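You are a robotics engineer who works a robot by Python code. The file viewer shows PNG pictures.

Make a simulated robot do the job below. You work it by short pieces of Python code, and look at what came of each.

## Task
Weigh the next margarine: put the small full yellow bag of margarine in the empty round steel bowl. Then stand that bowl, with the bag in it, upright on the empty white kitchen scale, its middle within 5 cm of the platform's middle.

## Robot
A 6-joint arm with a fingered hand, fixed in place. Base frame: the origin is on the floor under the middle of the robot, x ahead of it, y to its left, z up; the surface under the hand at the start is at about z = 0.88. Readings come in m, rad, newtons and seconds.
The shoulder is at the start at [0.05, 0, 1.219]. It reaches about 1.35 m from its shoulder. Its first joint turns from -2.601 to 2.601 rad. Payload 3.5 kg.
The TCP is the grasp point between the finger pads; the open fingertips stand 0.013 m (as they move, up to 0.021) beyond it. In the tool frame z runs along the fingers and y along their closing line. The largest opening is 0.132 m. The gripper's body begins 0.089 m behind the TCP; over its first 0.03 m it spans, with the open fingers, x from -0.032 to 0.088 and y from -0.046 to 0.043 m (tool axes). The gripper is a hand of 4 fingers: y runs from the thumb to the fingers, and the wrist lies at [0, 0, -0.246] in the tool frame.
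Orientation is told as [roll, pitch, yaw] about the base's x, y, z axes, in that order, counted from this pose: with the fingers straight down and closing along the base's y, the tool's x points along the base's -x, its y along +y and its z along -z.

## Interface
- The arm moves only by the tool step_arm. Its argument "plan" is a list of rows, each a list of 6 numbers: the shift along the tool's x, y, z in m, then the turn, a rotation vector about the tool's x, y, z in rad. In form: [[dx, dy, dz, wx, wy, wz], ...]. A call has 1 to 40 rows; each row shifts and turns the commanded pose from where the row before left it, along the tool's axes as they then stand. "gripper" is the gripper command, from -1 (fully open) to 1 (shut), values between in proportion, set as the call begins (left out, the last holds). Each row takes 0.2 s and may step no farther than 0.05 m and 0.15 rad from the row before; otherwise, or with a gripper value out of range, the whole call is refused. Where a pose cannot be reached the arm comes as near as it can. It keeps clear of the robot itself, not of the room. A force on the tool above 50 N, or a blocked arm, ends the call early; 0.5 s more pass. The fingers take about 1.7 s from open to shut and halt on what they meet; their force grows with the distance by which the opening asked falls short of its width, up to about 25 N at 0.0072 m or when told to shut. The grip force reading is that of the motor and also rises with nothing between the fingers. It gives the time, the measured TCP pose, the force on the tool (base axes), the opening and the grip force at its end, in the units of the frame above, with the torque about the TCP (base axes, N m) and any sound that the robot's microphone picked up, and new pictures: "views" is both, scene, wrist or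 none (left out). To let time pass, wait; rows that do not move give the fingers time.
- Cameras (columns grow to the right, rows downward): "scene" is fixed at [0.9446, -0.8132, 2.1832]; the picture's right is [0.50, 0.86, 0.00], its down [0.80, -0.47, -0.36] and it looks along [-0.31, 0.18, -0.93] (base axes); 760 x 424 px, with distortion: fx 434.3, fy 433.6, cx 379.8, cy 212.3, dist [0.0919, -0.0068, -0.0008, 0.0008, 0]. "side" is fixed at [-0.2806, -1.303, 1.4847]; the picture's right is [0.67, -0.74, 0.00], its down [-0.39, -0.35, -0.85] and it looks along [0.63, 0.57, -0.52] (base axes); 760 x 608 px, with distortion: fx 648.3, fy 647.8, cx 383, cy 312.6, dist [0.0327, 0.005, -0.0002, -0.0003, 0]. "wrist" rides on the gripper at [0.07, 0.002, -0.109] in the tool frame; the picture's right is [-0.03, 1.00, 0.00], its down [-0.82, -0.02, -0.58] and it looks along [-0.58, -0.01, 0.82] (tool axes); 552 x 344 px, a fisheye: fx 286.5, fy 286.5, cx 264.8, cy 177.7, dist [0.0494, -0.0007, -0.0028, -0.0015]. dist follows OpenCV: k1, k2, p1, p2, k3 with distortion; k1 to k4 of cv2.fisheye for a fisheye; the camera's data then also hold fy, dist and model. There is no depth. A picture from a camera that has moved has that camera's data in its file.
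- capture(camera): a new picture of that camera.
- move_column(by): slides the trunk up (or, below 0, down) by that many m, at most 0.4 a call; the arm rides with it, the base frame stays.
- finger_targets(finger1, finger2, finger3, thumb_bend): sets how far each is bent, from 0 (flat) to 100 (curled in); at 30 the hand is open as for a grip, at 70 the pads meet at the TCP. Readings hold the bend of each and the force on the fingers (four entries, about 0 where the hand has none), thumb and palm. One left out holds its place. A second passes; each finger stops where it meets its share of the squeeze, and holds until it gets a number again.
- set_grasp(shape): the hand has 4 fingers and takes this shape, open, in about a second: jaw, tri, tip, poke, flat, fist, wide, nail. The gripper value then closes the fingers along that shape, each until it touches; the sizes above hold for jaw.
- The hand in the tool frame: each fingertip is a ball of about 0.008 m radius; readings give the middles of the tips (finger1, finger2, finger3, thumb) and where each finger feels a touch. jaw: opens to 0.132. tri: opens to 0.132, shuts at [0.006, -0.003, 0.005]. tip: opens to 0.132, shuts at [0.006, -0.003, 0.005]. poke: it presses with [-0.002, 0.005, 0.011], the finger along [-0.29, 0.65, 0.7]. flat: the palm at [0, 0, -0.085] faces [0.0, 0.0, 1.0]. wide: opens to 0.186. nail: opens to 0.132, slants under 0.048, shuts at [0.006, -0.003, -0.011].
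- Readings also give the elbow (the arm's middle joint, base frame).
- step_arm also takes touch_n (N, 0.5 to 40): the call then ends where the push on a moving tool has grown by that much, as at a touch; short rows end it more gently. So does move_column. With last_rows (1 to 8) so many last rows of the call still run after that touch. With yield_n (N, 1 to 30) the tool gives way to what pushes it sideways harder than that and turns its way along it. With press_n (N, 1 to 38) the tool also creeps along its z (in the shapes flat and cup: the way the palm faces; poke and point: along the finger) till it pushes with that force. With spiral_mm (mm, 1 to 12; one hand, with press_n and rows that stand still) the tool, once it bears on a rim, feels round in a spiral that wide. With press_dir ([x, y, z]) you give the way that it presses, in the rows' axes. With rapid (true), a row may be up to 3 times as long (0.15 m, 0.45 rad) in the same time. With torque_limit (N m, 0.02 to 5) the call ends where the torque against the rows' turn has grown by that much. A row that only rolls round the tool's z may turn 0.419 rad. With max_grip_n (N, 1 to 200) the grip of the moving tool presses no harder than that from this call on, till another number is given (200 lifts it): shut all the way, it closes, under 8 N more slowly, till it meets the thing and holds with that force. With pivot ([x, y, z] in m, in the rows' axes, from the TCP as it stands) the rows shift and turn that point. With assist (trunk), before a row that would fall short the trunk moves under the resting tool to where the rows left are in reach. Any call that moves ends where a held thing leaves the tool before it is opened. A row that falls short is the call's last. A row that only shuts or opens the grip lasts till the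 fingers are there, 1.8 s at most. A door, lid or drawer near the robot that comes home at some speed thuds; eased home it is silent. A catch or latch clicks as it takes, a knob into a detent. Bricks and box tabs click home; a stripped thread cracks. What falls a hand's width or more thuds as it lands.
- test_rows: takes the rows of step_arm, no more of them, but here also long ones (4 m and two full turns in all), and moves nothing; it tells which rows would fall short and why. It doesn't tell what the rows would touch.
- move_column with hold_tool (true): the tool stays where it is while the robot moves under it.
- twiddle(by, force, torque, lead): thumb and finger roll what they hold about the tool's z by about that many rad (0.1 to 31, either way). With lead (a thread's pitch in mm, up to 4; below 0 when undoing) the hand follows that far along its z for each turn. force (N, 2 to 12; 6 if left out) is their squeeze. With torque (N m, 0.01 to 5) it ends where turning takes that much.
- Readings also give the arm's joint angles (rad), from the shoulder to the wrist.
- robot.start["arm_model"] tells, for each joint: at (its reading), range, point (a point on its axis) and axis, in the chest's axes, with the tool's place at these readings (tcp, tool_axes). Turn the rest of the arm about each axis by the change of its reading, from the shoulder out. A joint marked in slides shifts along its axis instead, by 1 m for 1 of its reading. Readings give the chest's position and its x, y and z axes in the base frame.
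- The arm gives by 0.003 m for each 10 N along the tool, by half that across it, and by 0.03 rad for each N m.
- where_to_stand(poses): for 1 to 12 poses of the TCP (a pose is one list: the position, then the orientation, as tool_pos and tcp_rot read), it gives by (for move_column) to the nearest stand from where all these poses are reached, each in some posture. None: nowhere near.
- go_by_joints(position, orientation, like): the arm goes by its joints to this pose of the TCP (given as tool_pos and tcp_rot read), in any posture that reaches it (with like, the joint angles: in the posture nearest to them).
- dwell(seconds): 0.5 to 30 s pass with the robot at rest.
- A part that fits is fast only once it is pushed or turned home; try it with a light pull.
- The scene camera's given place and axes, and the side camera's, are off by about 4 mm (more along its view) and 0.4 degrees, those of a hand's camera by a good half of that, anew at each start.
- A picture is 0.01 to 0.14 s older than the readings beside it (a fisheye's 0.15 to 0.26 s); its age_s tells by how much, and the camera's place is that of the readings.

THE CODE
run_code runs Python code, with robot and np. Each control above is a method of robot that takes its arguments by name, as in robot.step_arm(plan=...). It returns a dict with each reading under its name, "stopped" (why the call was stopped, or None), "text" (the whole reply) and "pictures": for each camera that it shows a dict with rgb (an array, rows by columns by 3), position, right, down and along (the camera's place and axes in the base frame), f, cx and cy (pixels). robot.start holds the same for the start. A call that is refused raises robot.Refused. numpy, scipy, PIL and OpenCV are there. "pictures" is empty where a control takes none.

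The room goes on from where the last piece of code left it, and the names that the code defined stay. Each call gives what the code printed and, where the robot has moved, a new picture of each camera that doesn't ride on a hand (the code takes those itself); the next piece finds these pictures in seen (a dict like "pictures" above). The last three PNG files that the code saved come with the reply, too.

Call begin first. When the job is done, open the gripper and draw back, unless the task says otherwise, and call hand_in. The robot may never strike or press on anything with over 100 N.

Request:
begin()

```text
The code runs in /workdir/runs/start0.
t: 0.0
tool_pos: [0.9649, -0.047, 0.9723]
tcp_rot: [0.002, 0.0, -0.001]
wrist_force: [-0.2, -0.3, -0.5]
moment: [-0.01, -0.01, 0.03]
finger_gap: 0.1317
finger_force: 0.0
shape: jaw
bend: [30.0, 30.0, 30.0, 30.0]
finger forces: [0.0, 0.1, 0.0, 0.0, 0.1, 0.0]
fingertips: [[0.0177, 0.0741, 0.0058], [-0.0179, 0.0742, 0.0048], [-0.0178, -0.0739, 0.0044], [0.0175, -0.0732, 0.005]]
joint angles: [0.052, 0.0, 0.201, 0.234, 0.0, -1.571, -1.623]
elbow: [0.8671, -0.0442, 1.2186]
trunk travel left (down, up): [-0.884, 0.086]
chest position: [-0.0003, 0.0006, 1.2184]
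chest axes: [[1.0, 0.0, 0.0], [0.0, 1.0, 0.0], [0.0, 0.0, 1.0]]
at 0 s; pictures: scene, side
```

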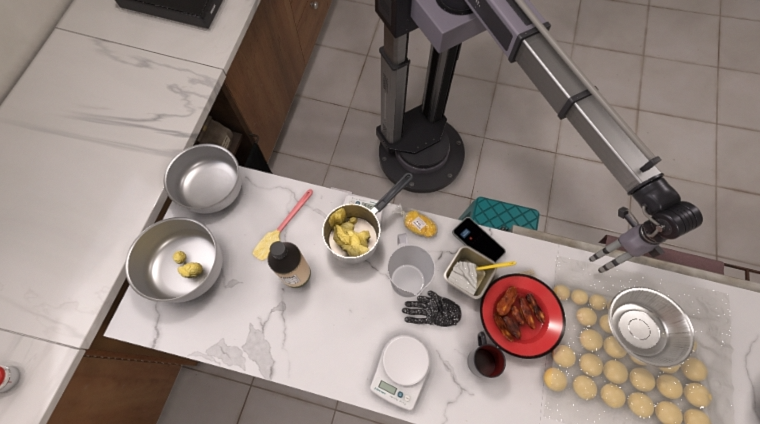

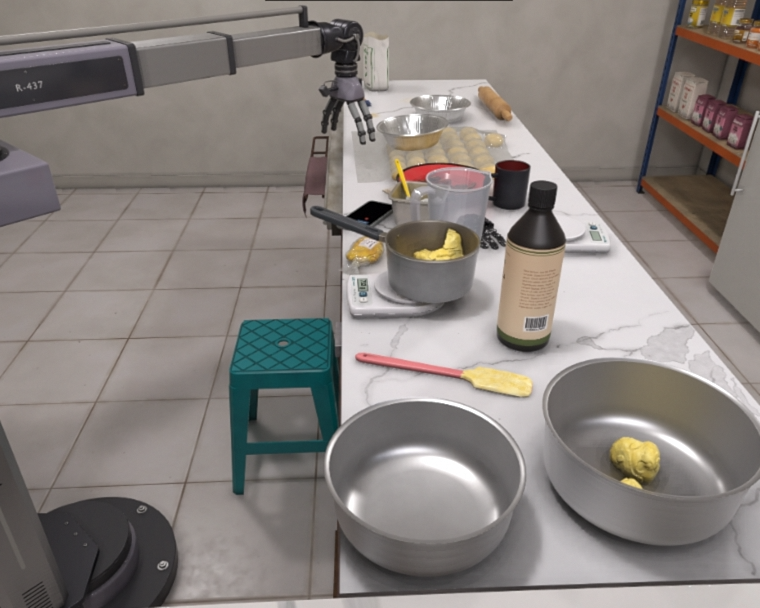

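```python
import cv2, json
from PIL import Image
s=robot.start
for k,v in s.items():
    if k!='pictures': print(k, v)
for k,p in s['pictures'].items():
    print(k,{a:(b if a!='rgb' else b.shape) for a,b in p.items()})
def save(name,img,sc=1,box=None):
    if box is not None:
        img=img[box[1]:box[3],box[0]:box[2]]
    if sc!=1: img=cv2.resize(img,None,fx=sc,fy=sc,interpolation=cv2.INTER_CUBIC)
    Image.fromarray(img).save(name)
save('a.png',s['pictures']['scene']['rgb'],2)
save('b.png',s['pictures']['side']['rgb'],2)
w=robot.capture(camera='wrist')
print(w['text'])
p=w['pictures']['wrist']
print({a:(b if a!='rgb' else b.shape) for a,b in p.items()})
save('c.png',p['rgb'],2)
```

```text
stopped None
text t: 0.0
tool_pos: [0.9649, -0.047, 0.9723]
tcp_rot: [0.002, 0.0, -0.001]
wrist_force: [-0.2, -0.3, -0.5]
moment: [-0.01, -0.01, 0.03]
finger_gap: 0.1317
finger_force: 0.0
shape: jaw
bend: [30.0, 30.0, 30.0, 30.0]
finger forces: [0.0, 0.1, 0.0, 0.0, 0.1, 0.0]
fingertips: [[0.0177, 0.0741, 0.0058], [-0.0179, 0.0742, 0.0048], [-0.0178, -0.0739, 0.0044], [0.0175, -0.0732, 0.005]]
joint angles: [0.052, 0.0, 0.201, 0.234, 0.0, -1.571, -1.623]
elbow: [0.8671, -0.0442, 1.2186]
trunk travel left (down, up): [-0.884, 0.086]
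chest position: [-0.0003, 0.0006, 1.2184]
chest axes: [[1.0, 0.0, 0.0], [0.0, 1.0, 0.0], [0.0, 0.0, 1.0]]
t 0.0
tool_pos [0.9649, -0.047, 0.9723]
tcp_rot [0.002, 0.0, -0.001]
wrist_force [-0.2, -0.3, -0.5]
moment [-0.01, -0.01, 0.03]
finger_gap 0.1317
finger_force 0.0
shape jaw
bend [30.0, 30.0, 30.0, 30.0]
finger forces [0.0, 0.1, 0.0, 0.0, 0.1, 0.0]
fingertips [[0.0177, 0.0741, 0.0058], [-0.0179, 0.0742, 0.0048], [-0.0178, -0.0739, 0.0044], [0.0175, -0.0732, 0.005]]
joint angles [0.052, 0.0, 0.201, 0.234, 0.0, -1.571, -1.623]
elbow [0.8671, -0.0442, 1.2186]
trunk travel left (down, up) [-0.884, 0.086]
chest position [-0.0003, 0.0006, 1.2184]
chest axes [[1.0, 0.0, 0.0], [0.0, 1.0, 0.0], [0.0, 0.0, 1.0]]
arm_model {'at': [0.05184, 0.0, 0.20124, 0.23405, 0.0, -1.5708, -1.62263], 'range': [[-2.56563, 2.56563], [0.0, 0.0], [0.0, 0.31416], [0.0, 0.31416], [-2.86234, 2.86234], [-2.00713, 2.00713], [-3.00197, 3.00197]], 'point': [[0.05, 0.0, -0.11], [0.05, 0.0, 0.0], [0.6105, -0.0291, 0.0], [0.8642, -0.0423, 0.0], [0.8642, -0.0423, 0.0], [0.9641, -0.0475, 0.0], [0.9641, -0.0475, -0.065]], 'axis': [[0.0, 0.0, -1.0], [0.0, 0.0, 0.0], [0.9987, -0.0519, 0.0], [0.9987, -0.0519, 0.0], [0.9987, -0.0519, 0.0], [-0.0519, -0.9987, 0.0], [0.0, 0.0, -1.0]], 'slides': [False, False, True, True, False, False, False], 'tcp': [0.9641, -0.0475, -0.2464], 'tool_axes': [[-1.0, 0.0, 0.0], [0.0, 1.0, 0.0], [0.0, 0.0, -1.0]]}
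scene {'position': array([ 0.9446, -0.8132,  2.1832]), 'right': array([0.5044, 0.8634, 0.    ]), 'down': array([ 0.8041, -0.4697, -0.3645]), 'along': array([-0.3147,  0.1839, -0.9312]), 'f': 434.3, 'cx': 379.8, 'cy': 212.3, 'fy': 433.6, 'dist': array([ 0.0919, -0.0068, -0.0008,  0.0008,  0.    ]), 'model': 'radial', 'age_s': 0.044, 'rgb': (424, 760, 3)}
wrist {'position': array([ 0.8938, -0.0462,  1.0818]), 'right': array([0.0264, 0.9997, 0.0016]), 'down': array([ 0.8162, -0.0226,  0.5774]), 'along': array([ 0.5773, -0.014 , -0.8164]), 'f': 286.5, 'cx': 264.8, 'cy': 177.7, 'fy': 286.5, 'dist': array([ 0.0494, -0.0007, -0.0028, -0.0015]), 'model': 'fisheye', 'age_s': 0.165, 'rgb': (344, 552, 3)}
side {'position': array([-0.2806, -1.303 ,  1.4847]), 'right': array([ 0.6709, -0.7415,  0.    ]), 'down': array([-0.3883, -0.3513, -0.8519]), 'along': array([ 0.6317,  0.5716, -0.5237]), 'f': 648.3, 'cx': 383.0, 'cy': 312.6, 'fy': 647.8, 'dist': array([ 0.0327,  0.005 , -0.0002, -0.0003,  0.    ]), 'model': 'radial', 'age_s': 0.039, 'rgb': (608, 760, 3)}
taken
{'position': array([ 0.8938, -0.0462,  1.0818]), 'right': array([0.0264, 0.9997, 0.0016]), 'down': array([ 0.8162, -0.0226,  0.5774]), 'along': array([ 0.5773, -0.014 , -0.8164]), 'f': 286.5, 'cx': 264.8, 'cy': 177.7, 'fy': 286.5, 'dist': array([ 0.0494, -0.0007, -0.0028, -0.0015]), 'model': 'fisheye', 'age_s': 0.165, 'rgb': (344, 552, 3)}
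at 0 s; pictures: a.png, b.png, c.png
```

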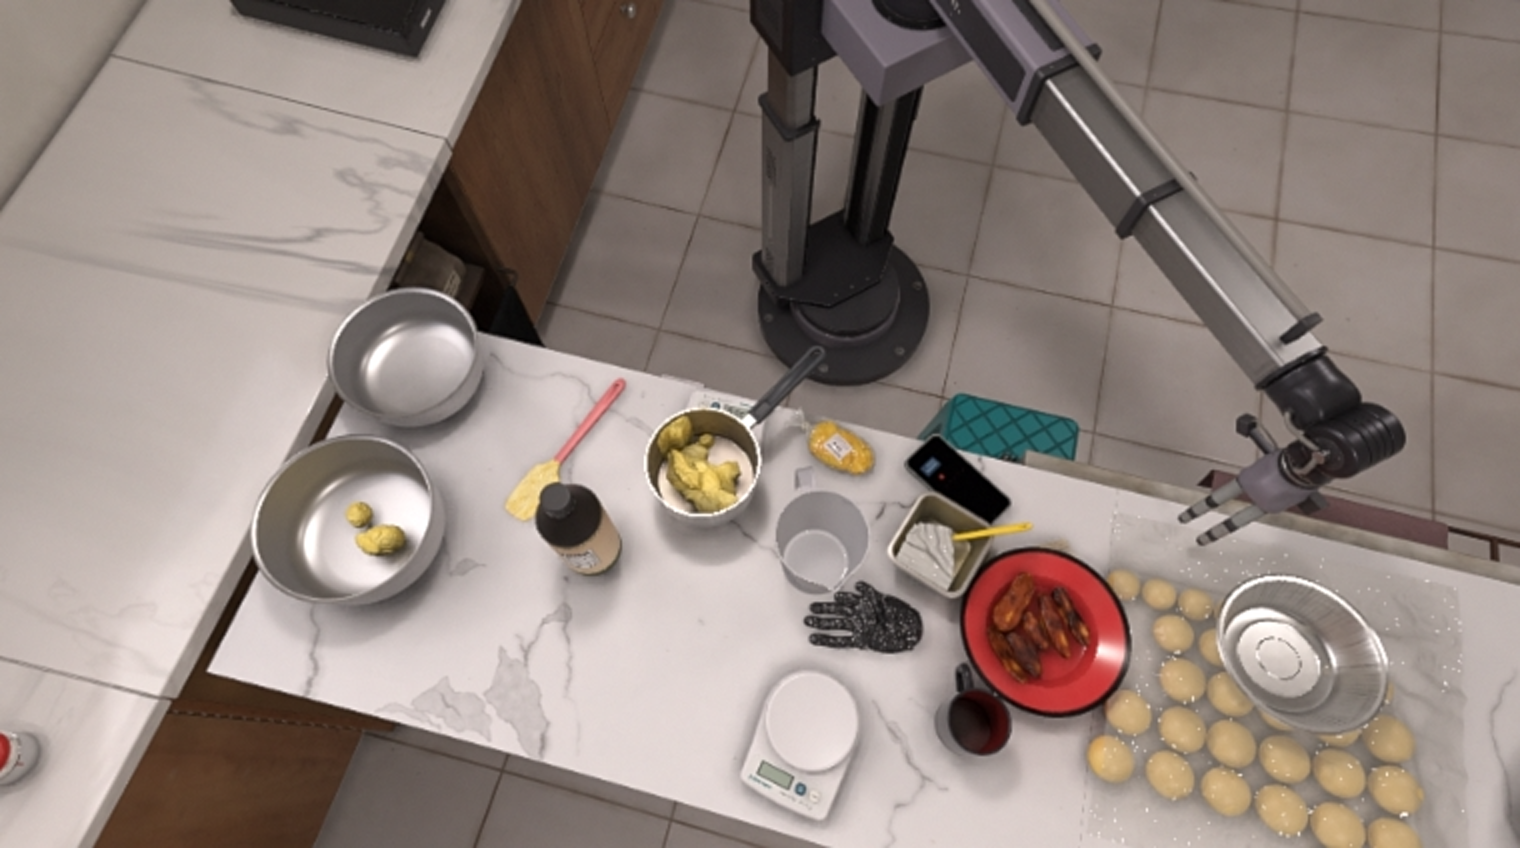

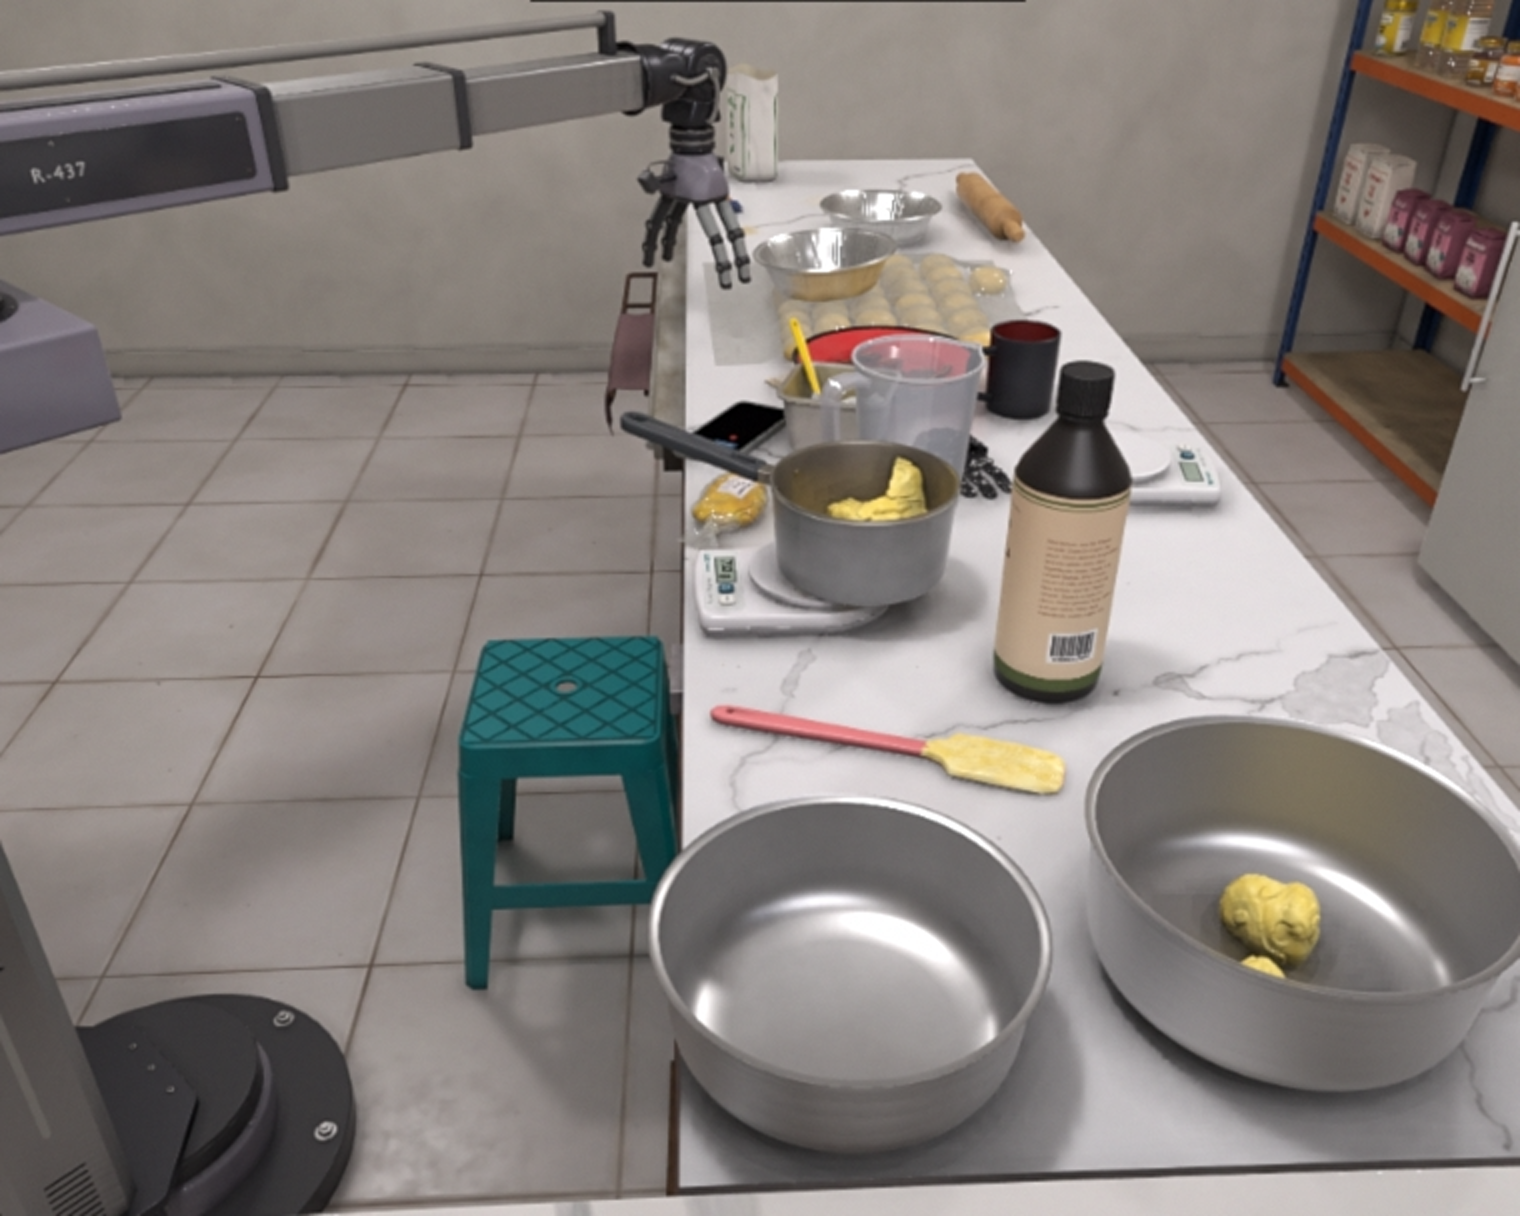

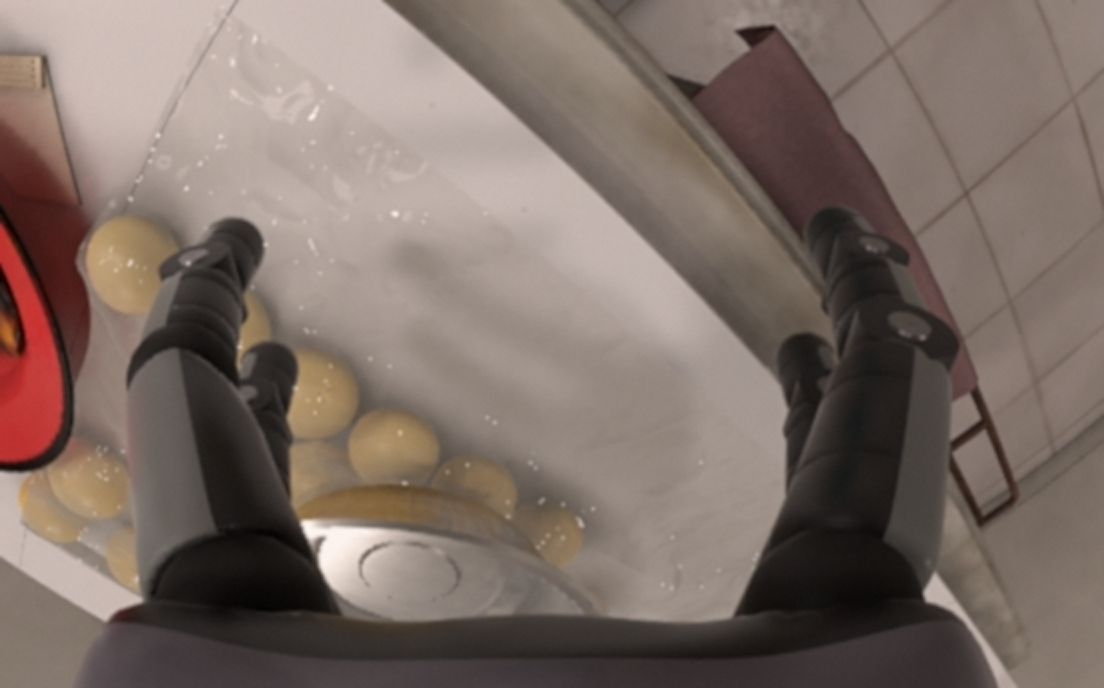

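```python
from scipy.spatial.transform import Rotation as Rot
def ray(p,u,v):
    K=np.array([[p['f'],0,p['cx']],[0,p.get('fy',p['f']),p['cy']],[0,0,1.]])
    pt=np.array([[[u,v]]],float)
    if p['model']=='fisheye':
        n=cv2.fisheye.undistortPoints(pt,K,np.array(p['dist'],float))[0,0]
    else:
        n=cv2.undistortPoints(pt,K,np.array(p['dist'],float))[0,0]
    d=n[0]*np.array(p['right'])+n[1]*np.array(p['down'])+np.array(p['along'])
    return np.array(p['position']),d/np.linalg.norm(d)
def onz(p,u,v,z):
    o,d=ray(p,u,v); return o+d*(z-o[2])/d[2]
def proj(p,X):
    X=np.atleast_2d(np.array(X,float))-np.array(p['position'])
    c=np.stack([X@p['right'],X@p['down'],X@p['along']],1)
    K=np.array([[p['f'],0,p['cx']],[0,p.get('fy',p['f']),p['cy']],[0,0,1.]])
    if p['model']=='fisheye':
        r=np.hypot(c[:,0],c[:,1]); th=np.arctan2(r,c[:,2]); k=p['dist']
        td=th*(1+k[0]*th**2+k[1]*th**4+k[2]*th**6+k[3]*th**8)
        return np.stack([p['f']*td*c[:,0]/r+p['cx'],p['fy']*td*c[:,1]/r+p['cy']],1)
    return cv2.projectPoints(c,np.zeros(3),np.zeros(3),K,np.array(p['dist'],float))[0][:,0]
def tri(*obs):
    A=np.zeros((3,3));b=np.zeros(3);R=[]
    for p,u,v in obs:
        o,d=ray(p,u,v);M=np.eye(3)-np.outer(d,d);A+=M;b+=M@o;R.append((M,o))
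    X=np.linalg.solve(A,b)
    return X,[float(np.linalg.norm(M@(X-o))) for M,o in R]
np.set_printoptions(precision=4,suppress=True)
S0=s['pictures']['scene'];D0=s['pictures']['side']
for n,a,b in [('spat tip',(620,383),(716,714)),('bag',(840,447),(733,500)),('label',(838,446),(738,488)),('pan handle end',(818,353),(627,420)),('bottle cap',(558,497),(1087,371)),('yellow spoon',(1029,527),(795,321)),('scale btn',(801,790),(1185,454)),('table corner',(207,672),(1520,1170)),('mug',(975,725),(1025,330)),('bowl rim c',(405,353),(850,930))]:
    print(n,tri((S0,a[0]/2,a[1]/2),(D0,b[0]/2,b[1]/2)))
save('a.png',S0['rgb'],6,(310,160,500,310))
save('b.png',D0['rgb'],5,(300,160,520,330))
save('c.png',S0['rgb'],6,(110,130,290,320))
```

```text
spat tip (array([ 0.3219, -0.7115,  0.8804]), [0.0059129626578302225, 0.005912962657830241])
bag (array([ 0.6016, -0.4632,  0.8876]), [0.0038557088344969093, 0.0038557088344969067])
label (array([ 0.6028, -0.4693,  0.9029]), [0.003684033857514942, 0.0036840338575151194])
pan handle end (array([ 0.4857, -0.4404,  1.0043]), [0.0066694849322010055, 0.006669484932200925])
bottle cap (array([ 0.5502, -0.8703,  1.1451]), [0.00209087305117677, 0.0020908730511764585])
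yellow spoon (array([ 0.8608, -0.3229,  0.9827]), [0.00496283838720958, 0.004962838387209576])
scale btn (array([ 0.9927, -0.7727,  0.9026]), [0.0062899977945717065, 0.006289997794571648])
table corner (array([ 0.4021, -1.3643,  0.8276]), [0.06961833227222845, 0.06961833227222815])
mug (array([ 1.0352, -0.5369,  0.9759]), [0.009076406102863227, 0.009076406102863251])
bowl rim c (array([ 0.1483, -0.982 ,  0.954 ]), [0.002528030455314814, 0.002528030455314778])
at 0 s; pictures: a.png, b.png, c.png
```

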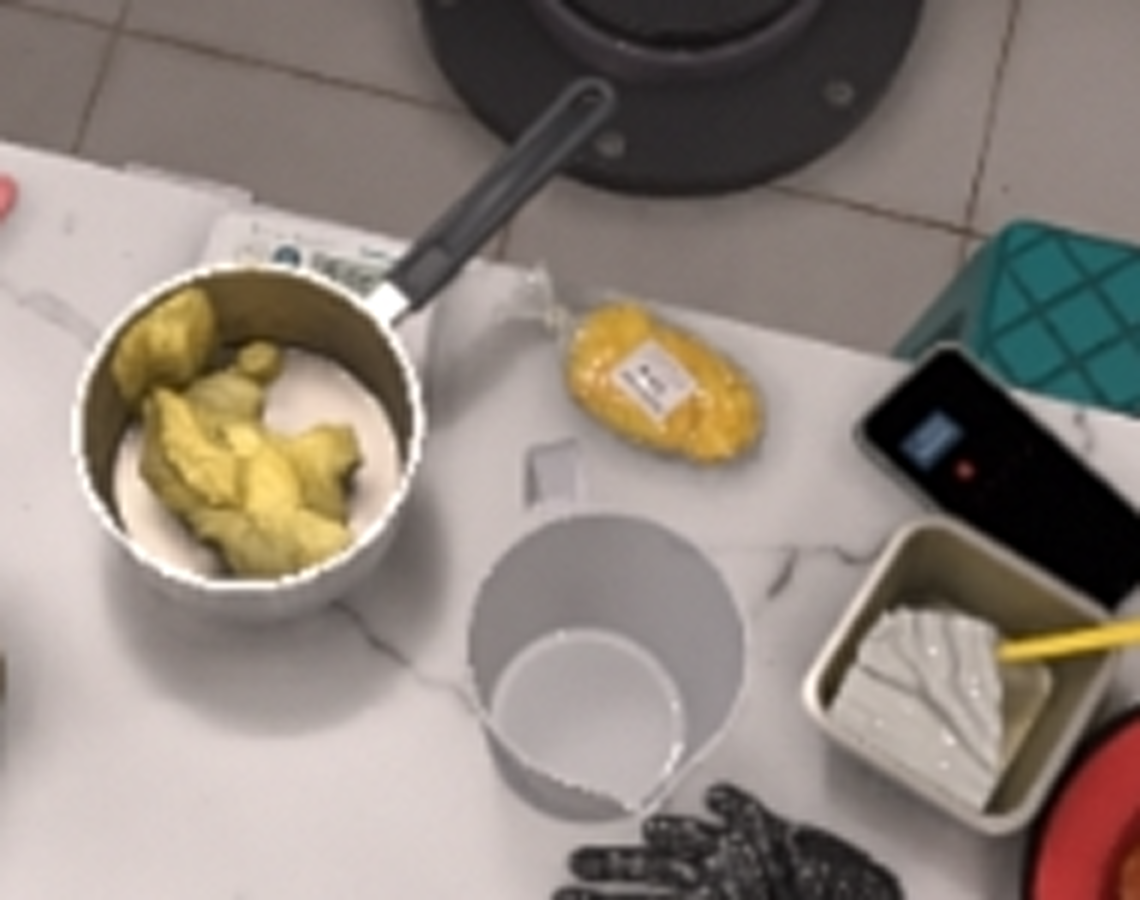

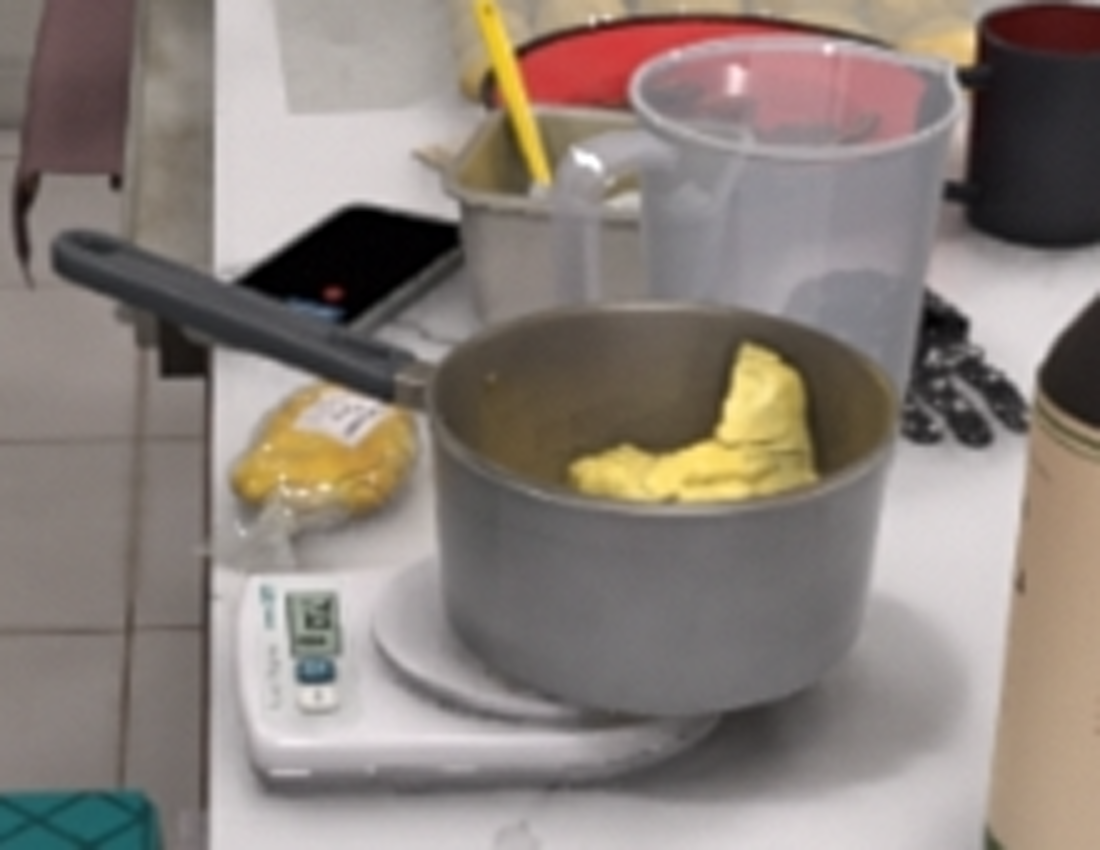

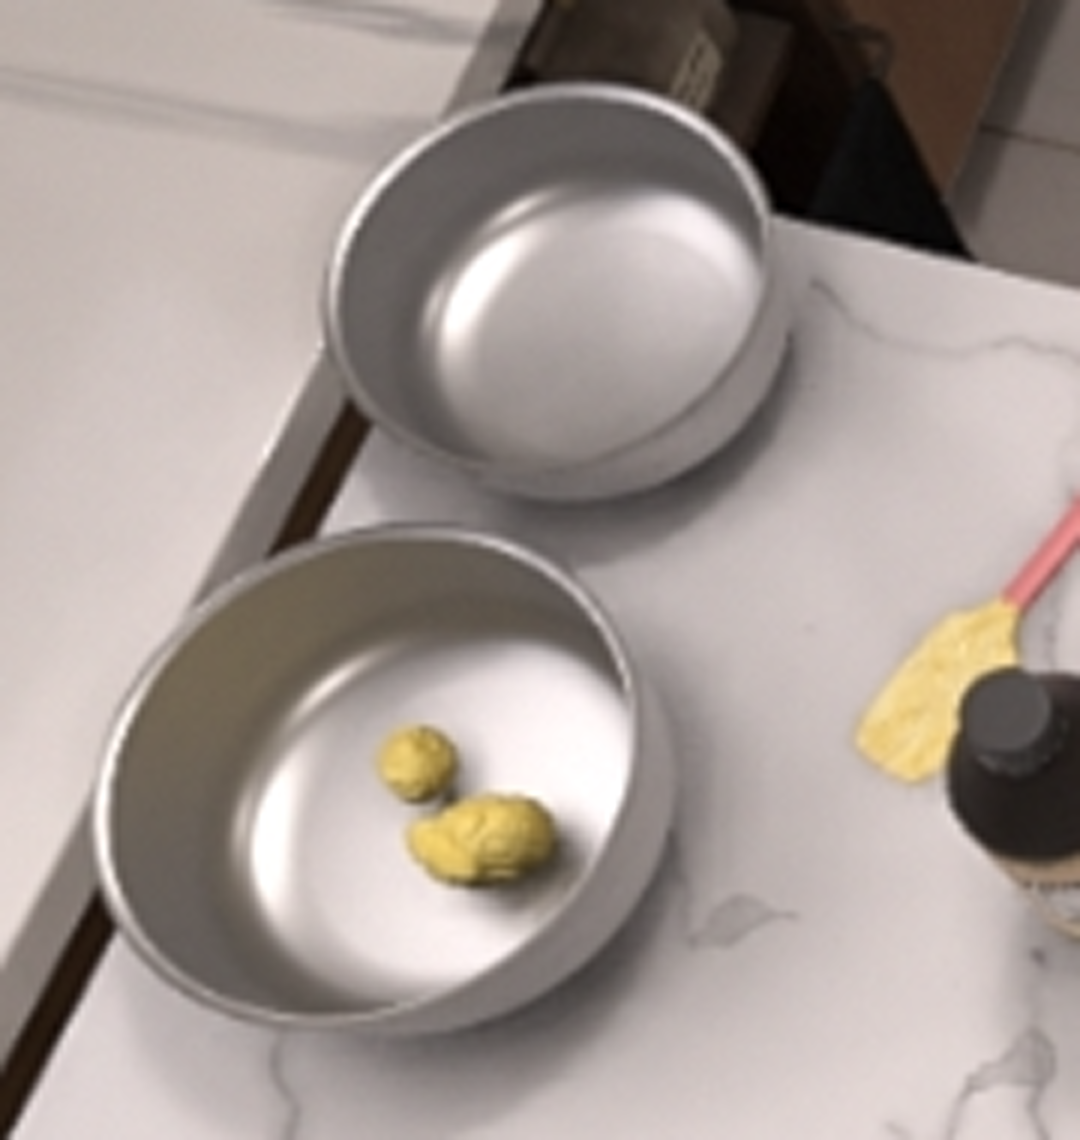

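```python
from scipy.optimize import least_squares
def ortho(p,z,x0,x1,y0,y1,res=0.001):
    xs=np.arange(x0,x1,res);ys=np.arange(y1,y0,-res)
    X,Y=np.meshgrid(xs,ys)
    uv=proj(p,np.stack([X.ravel(),Y.ravel(),np.full(X.size,z)],1)).astype(np.float32)
    im=cv2.remap(p['rgb'],uv[:,0].reshape(X.shape),uv[:,1].reshape(X.shape),cv2.INTER_CUBIC)
    im=im.copy()
    for x in np.arange(np.ceil(x0*10)/10,x1,0.1):
        c=int(round((x-x0)/res));cv2.line(im,(c,0),(c,im.shape[0]),(0,255,255),1);cv2.putText(im,'%.1f'%x,(c+2,12),0,0.45,(255,0,0),1)
    for y in np.arange(np.ceil(y0*10)/10,y1,0.1):
        r=int(round((y1-y)/res));cv2.line(im,(0,r),(im.shape[1],r),(0,255,255),1);cv2.putText(im,'%.1f'%y,(2,r-2),0,0.45,(255,0,0),1)
    return im
save('a.png',ortho(S0,0.875,-0.2,1.5,-1.4,0.3,0.0013))
save('b.png',D0['rgb'],6,(350,70,530,190))
save('c.png',S0['rgb'],6,(580,260,760,400))
```

```text
at 0 s; pictures: a.png, b.png, c.png
```

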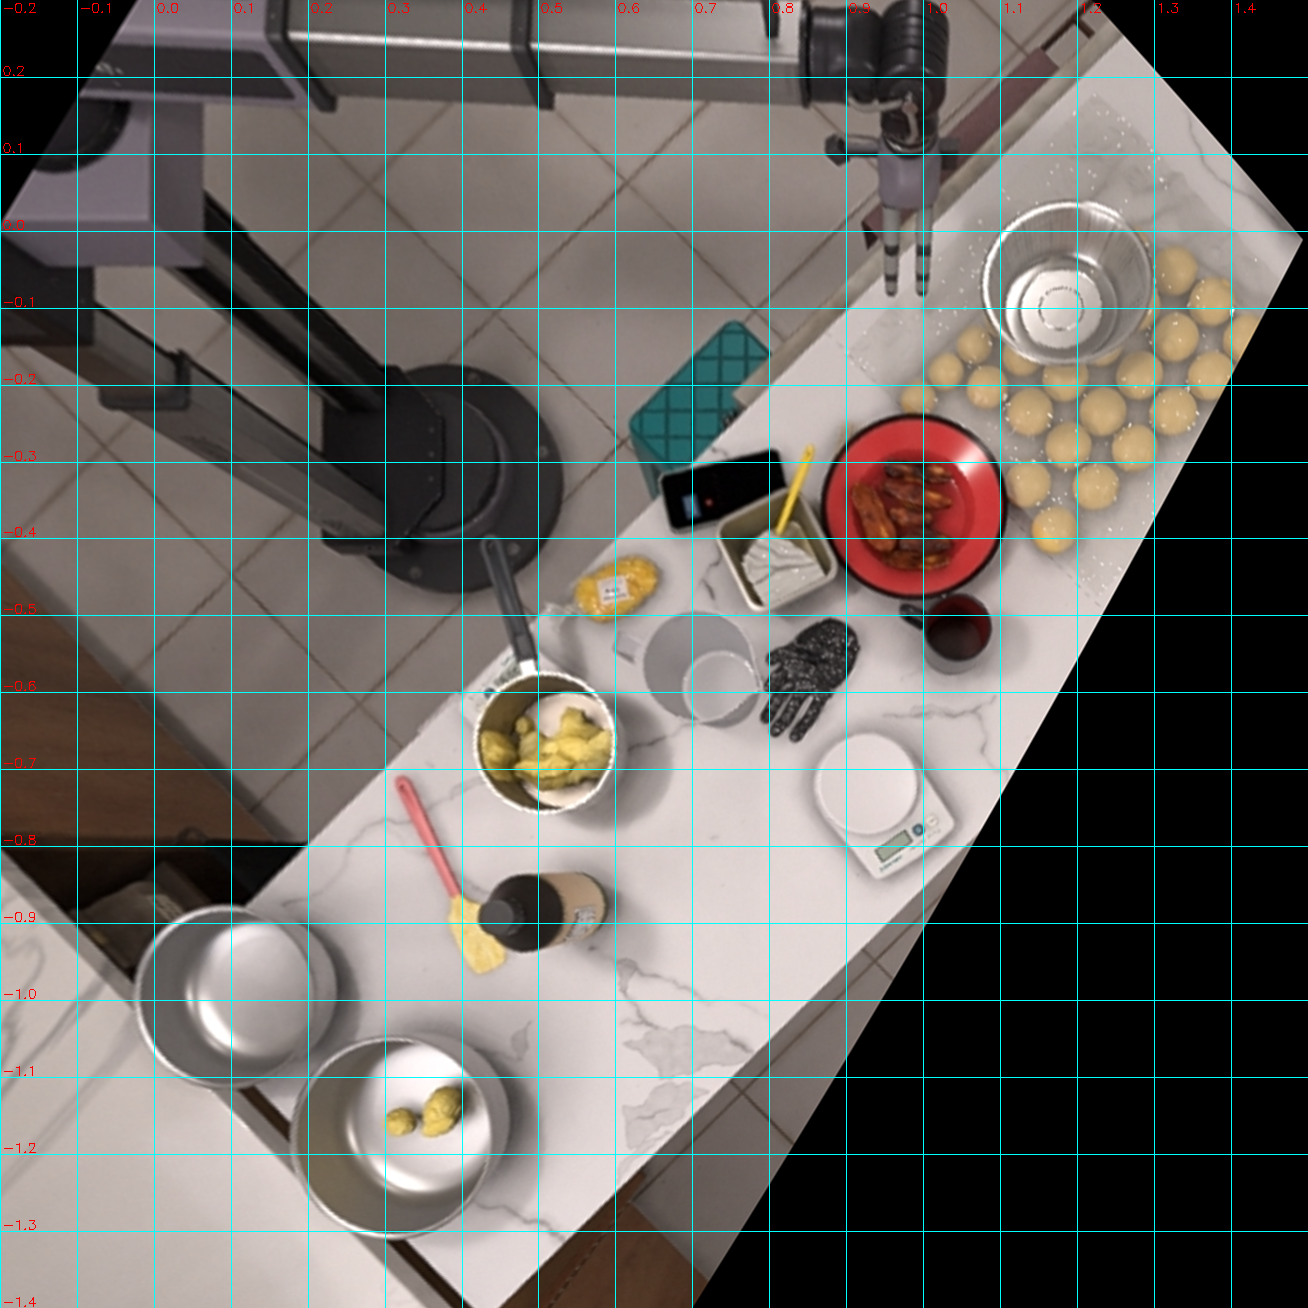

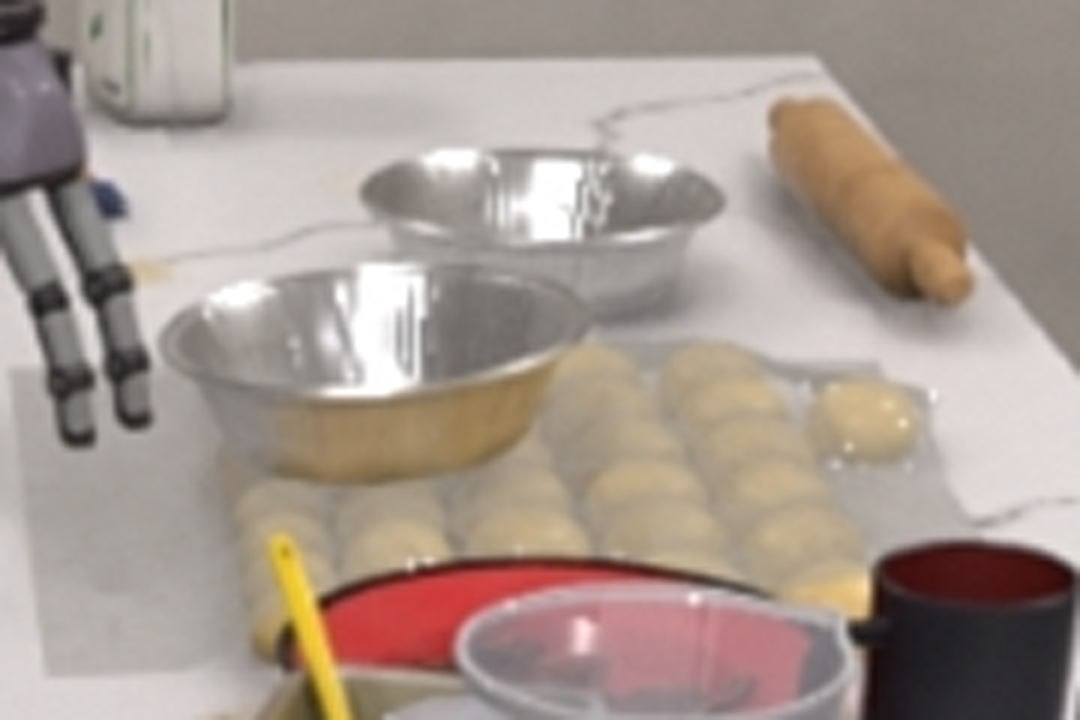

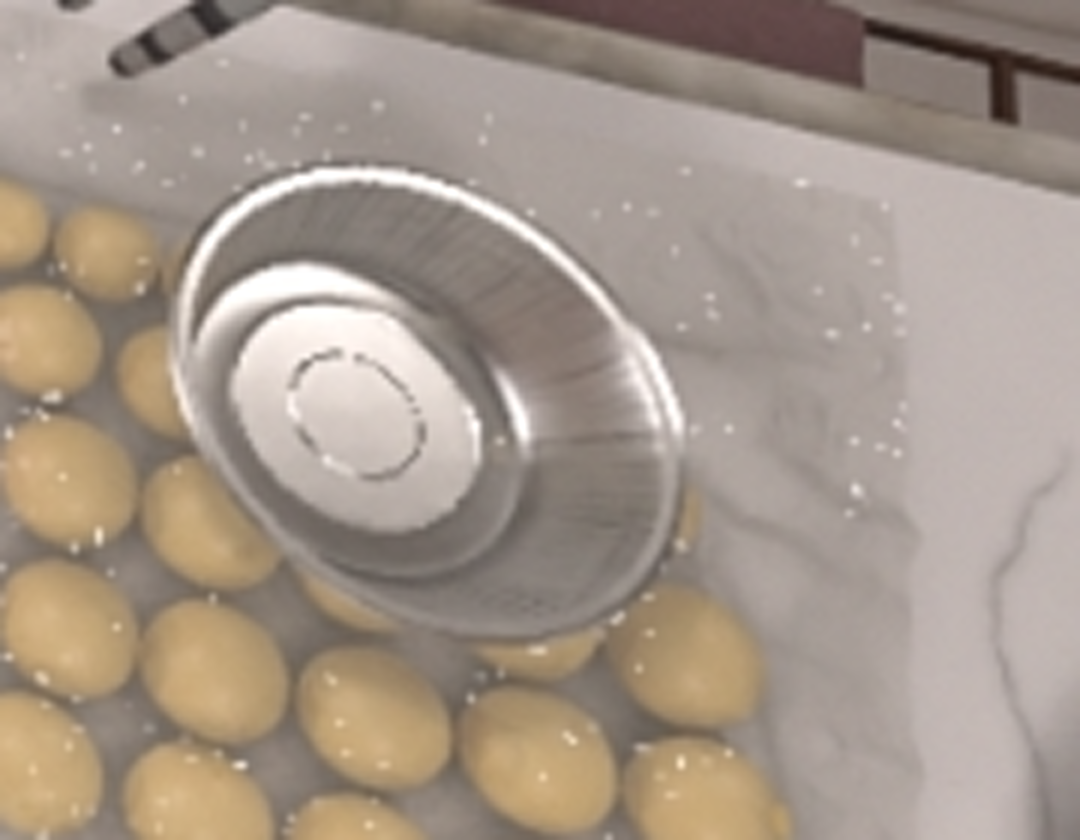

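```python
def fitcircle(obs,x0):
    def res(q):
        r=[]
        for p,pts in obs:
            for u,v in pts:
                X=onz(p,u,v,q[2]); r.append(np.hypot(X[0]-q[0],X[1]-q[1])-q[3])
        return r
    o=least_squares(res,x0); return o.x,np.abs(o.fun).max()
c6=lambda pts,x,y,sc:[(x+(u+0.5)/sc-0.5,y+(v+0.5)/sc-0.5) for u,v in pts]
# bowl outer rim
print('bowl',fitcircle([(S0,c6([(590,82),(325,300),(775,250),(700,115),(420,135),(370,410),(500,475),(700,420)],110,130,6)),(D0,c6([(650,930),(1052,945),(850,797),(850,1090),(720,830),(980,830)],0,0,2))],[0.15,-0.98,0.95,0.11]))
print('big',fitcircle([(S0,c6([(410,522),(93,820),(637,730),(300,1025),(200,600),(560,565)],110,130,6)),(D0,c6([(1085,810),(1250,716),(1380,1000),(1150,735),(1450,785)],0,0,2))],[0.35,-1.15,0.97,0.12]))
print('pan',fitcircle([(S0,c6([(75,435),(425,430),(250,262),(250,590)],310,160,6)),(D0,c6([(425,400),(900,420),(660,300),(680,515)],300,160,5))],[0.55,-0.68,0.99,0.08]))
print('jug',fitcircle([(S0,c6([(468,640),(748,650),(605,512),(520,545),(700,545)],310,160,6)),(D0,c6([(630,92),(790,35),(790,160),(700,145)],300,160,5))],[0.72,-0.58,1.02,0.06]))
print('scale',fitcircle([(S0,c6([(766,720),(859,722),(812,672),(812,770)],0,0,2)),(D0,c6([(1171,456),(1140,436),(1150,476)],0,0,2))],[0.93,-0.72,0.91,0.065]))
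print('jug handle',tri((S0,*c6([(550,455)],310,160,6)[0]),(D0,*c6([(570,170)],300,160,5)[0])))
for pl in ([[0,0,-0.03,0,0,0]],[[0,0,-0.08,0,0,0]],[[0,0,0.05,0,0,0]]):
    print(robot.test_rows(plan=pl)['text'])
```

```text
bowl (array([ 0.1486, -0.9816,  0.9597,  0.1124]), np.float64(0.003680444359735746))
big (array([ 0.3588, -1.1463,  0.9824,  0.1209]), np.float64(0.0038240407144075755))
pan (array([ 0.5478, -0.6743,  0.9979,  0.0846]), np.float64(0.005319519645737958))
jug (array([ 0.7392, -0.5934,  1.0373,  0.0673]), np.float64(0.006920596079948639))
scale (array([ 0.9267, -0.7175,  0.9096,  0.0618]), np.float64(0.0041238173849631535))
jug handle (array([ 0.6388, -0.5605,  1.0244]), [0.008099509365212998, 0.008099509365212972])
would fall short: row 1 (row 1: the arm can't take that pose from this posture; short by 0.03 m and 0.0 rad; no clear posture reaches the last pose from here; with assist the robot looks for a place from which the rows are in reach)
fingertips at the last pose, as now bent (base frame): [[0.946, 0.027, 0.998], [0.982, 0.027, 0.998], [0.982, -0.121, 0.998], [0.946, -0.121, 0.998]]
would fall short: row 1 (row 1: the arm can't take that pose from this posture; short by 0.08 m and 0.0 rad; no clear posture reaches the last pose from here; with assist the robot looks for a place from which the rows are in reach)
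fingertips at the last pose, as now bent (base frame): [[0.946, 0.027, 1.048], [0.982, 0.027, 1.048], [0.982, -0.121, 1.048], [0.946, -0.121, 1.048]]
would fall short: row 1 (row 1: the arm can't take that pose from this posture; short by 0.05 m and 0.0 rad; the last pose is in reach with the trunk moved by -0.05 m; with assist the robot looks for a place from which the rows are in reach)
fingertips at the last pose, as now bent (base frame): [[0.946, 0.027, 0.918], [0.982, 0.027, 0.918], [0.982, -0.121, 0.918], [0.946, -0.121, 0.918]]
at 0 s; pictures: scene, side
```

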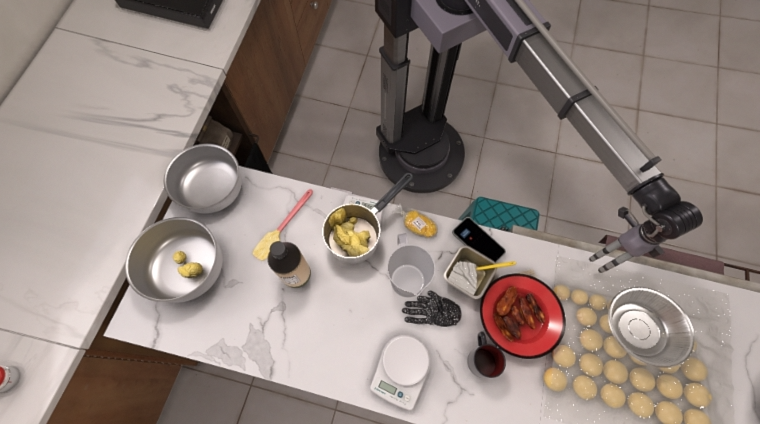

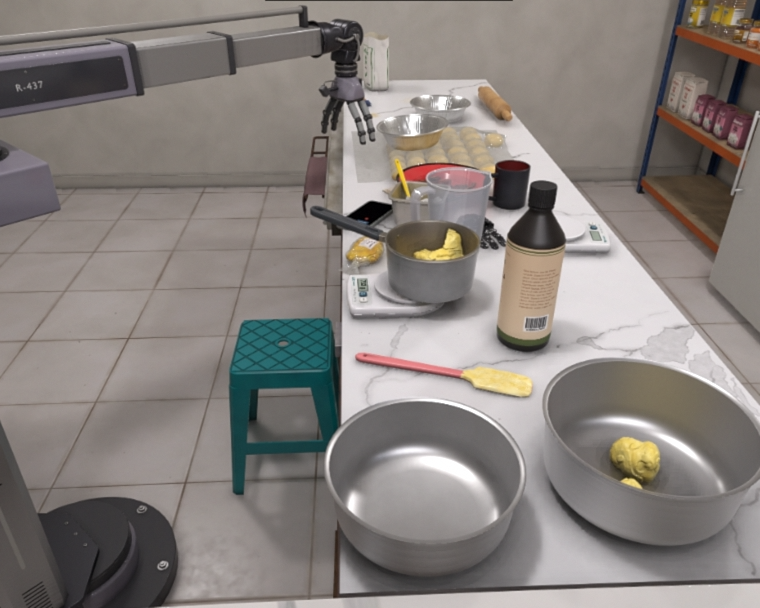

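```python
R0=np.diag([-1.,1,-1]); LW=0.246
last=robot.start
def Rof(rpy): return Rot.from_euler('xyz',rpy).as_matrix()@R0
def rpyof(R): return Rot.from_matrix(R@R0).as_euler('xyz')
def pose(r=None):
    r=r or last
    return np.array(r['tool_pos']),Rof(r['tcp_rot'])
def show(r):
    global last
    last=r
    print('t',r['t'],'stop',r['stopped'],'pos',r['tool_pos'],'rot',r['tcp_rot'],'F',r['wrist_force'],'M',r['moment'],'gap',r['finger_gap'],'ff',r['finger_force'],r['finger forces'],'q',r['joint angles'],'chest',r['chest position'][2])
    for l in r['text'].split('\n'):
        if l.split(':')[0] not in r or l.startswith('sound'): print('   |',l)
    return r
def wrist(r=None):
    p,R=pose(r); return p-LW*R[:,2]
def rows_to(Wxy,R1,step=0.025,astep=0.08,frm=None):
    # wrist centre moves horizontally in a straight line, tool turns about the wrist
    p,R=frm or pose(); W0=p-LW*R[:,2]; W1=np.array([Wxy[0],Wxy[1],W0[2]])
    rv=Rot.from_matrix(R.T@R1).as_rotvec()
    n=int(max(1,np.ceil(np.linalg.norm(W1-W0)/step),np.ceil(np.linalg.norm(rv)/astep)))
    rows=[];pp,RR=p,R
    for i in range(1,n+1):
        Ri=R@Rot.from_rotvec(rv*i/n).as_matrix(); pi=W0+(W1-W0)*i/n+LW*Ri[:,2]
        rows.append([float(a) for a in list(RR.T@(pi-pp))+list(rv/n)]); pp,RR=pi,Ri
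    return rows
def go(xy,R1=None,step=0.025,astep=0.08,test=True,**kw):
    if R1 is None: R1=pose()[1]
    W=np.array(xy[:2])-LW*R1[:2,2]
    rows=rows_to(W,R1,step,astep)
    assert len(rows)<=40,len(rows)
    if test:
        t=robot.test_rows(plan=rows)['text']
        if 'fall short' in t.split('\n')[0] and 'would fall short' in t:
            print('TEST',t); return None
    return show(robot.step_arm(plan=rows,**kw))
def col(by,**kw): return show(robot.move_column(by=float(by),**kw))
def cap(c='wrist'): return robot.capture(camera=c)['pictures'][c]
col(0.085)
print(robot.test_rows(plan=rows_to((0.75,-0.15),R0))['text'])
```

```text
t 1.6 stop None pos [0.9632, -0.0466, 1.0567] rot [0.002, 0.0, -0.001] F [-0.1, -0.6, -0.8] M [-0.03, 0.03, -0.01] gap 0.1317 ff 0.0 [0.0, 0.0, 0.0, 0.0, 0.0, 0.0] q [0.052, 0.0, 0.201, 0.234, 0.0, -1.571, -1.623] chest 1.3026
every row is in reach
fingertips at the last pose, as now bent (base frame): [[0.733, -0.077, 1.053], [0.769, -0.077, 1.053], [0.769, -0.225, 1.053], [0.733, -0.225, 1.053]]
at 2 s; pictures: scene, side
```

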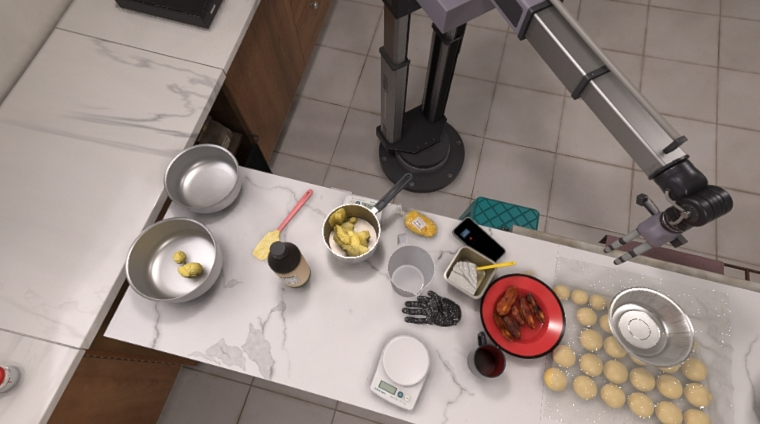

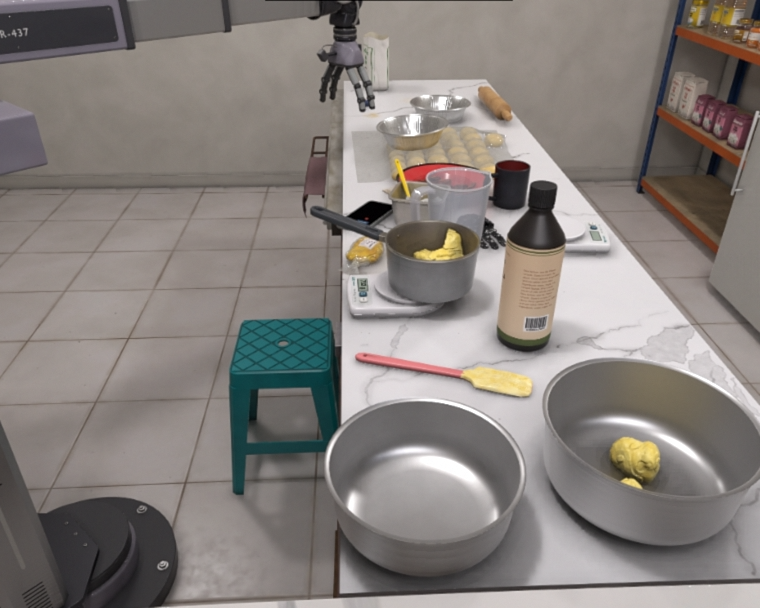

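```python
go((0.75,-0.22),Rof([0,0,np.radians(-80)]),views='none')
go((0.60,-0.42),Rof([0,0,np.radians(-155)]),views='none')
robot.dwell(seconds=0.5)
W1=cap(); save('a.png',W1['rgb'],2.5)
```

```text
t 5.6 stop None pos [0.751, -0.2237, 1.057] rot [-0.005, -0.003, -1.393] F [0.0, 0.2, 0.6] M [0.01, -0.02, -0.02] gap 0.1317 ff 0.0 [0.0, 0.0, 0.0, 0.0, 0.0, 0.0] q [0.305, 0.0, 0.113, 0.143, -0.005, -1.574, -0.483] chest 1.3026
t 9.5 stop None pos [0.5986, -0.417, 1.0577] rot [-0.001, 0.004, -2.708] F [0.1, -0.3, 0.5] M [0.0, -0.01, 0.03] gap 0.1317 ff 0.1 [0.0, 0.0, 0.0, 0.0, 0.0, 0.0] q [0.651, 0.0, 0.091, 0.12, 0.007, -1.571, 0.483] chest 1.3026
at 10 s; pictures: scene, side, a.png
```

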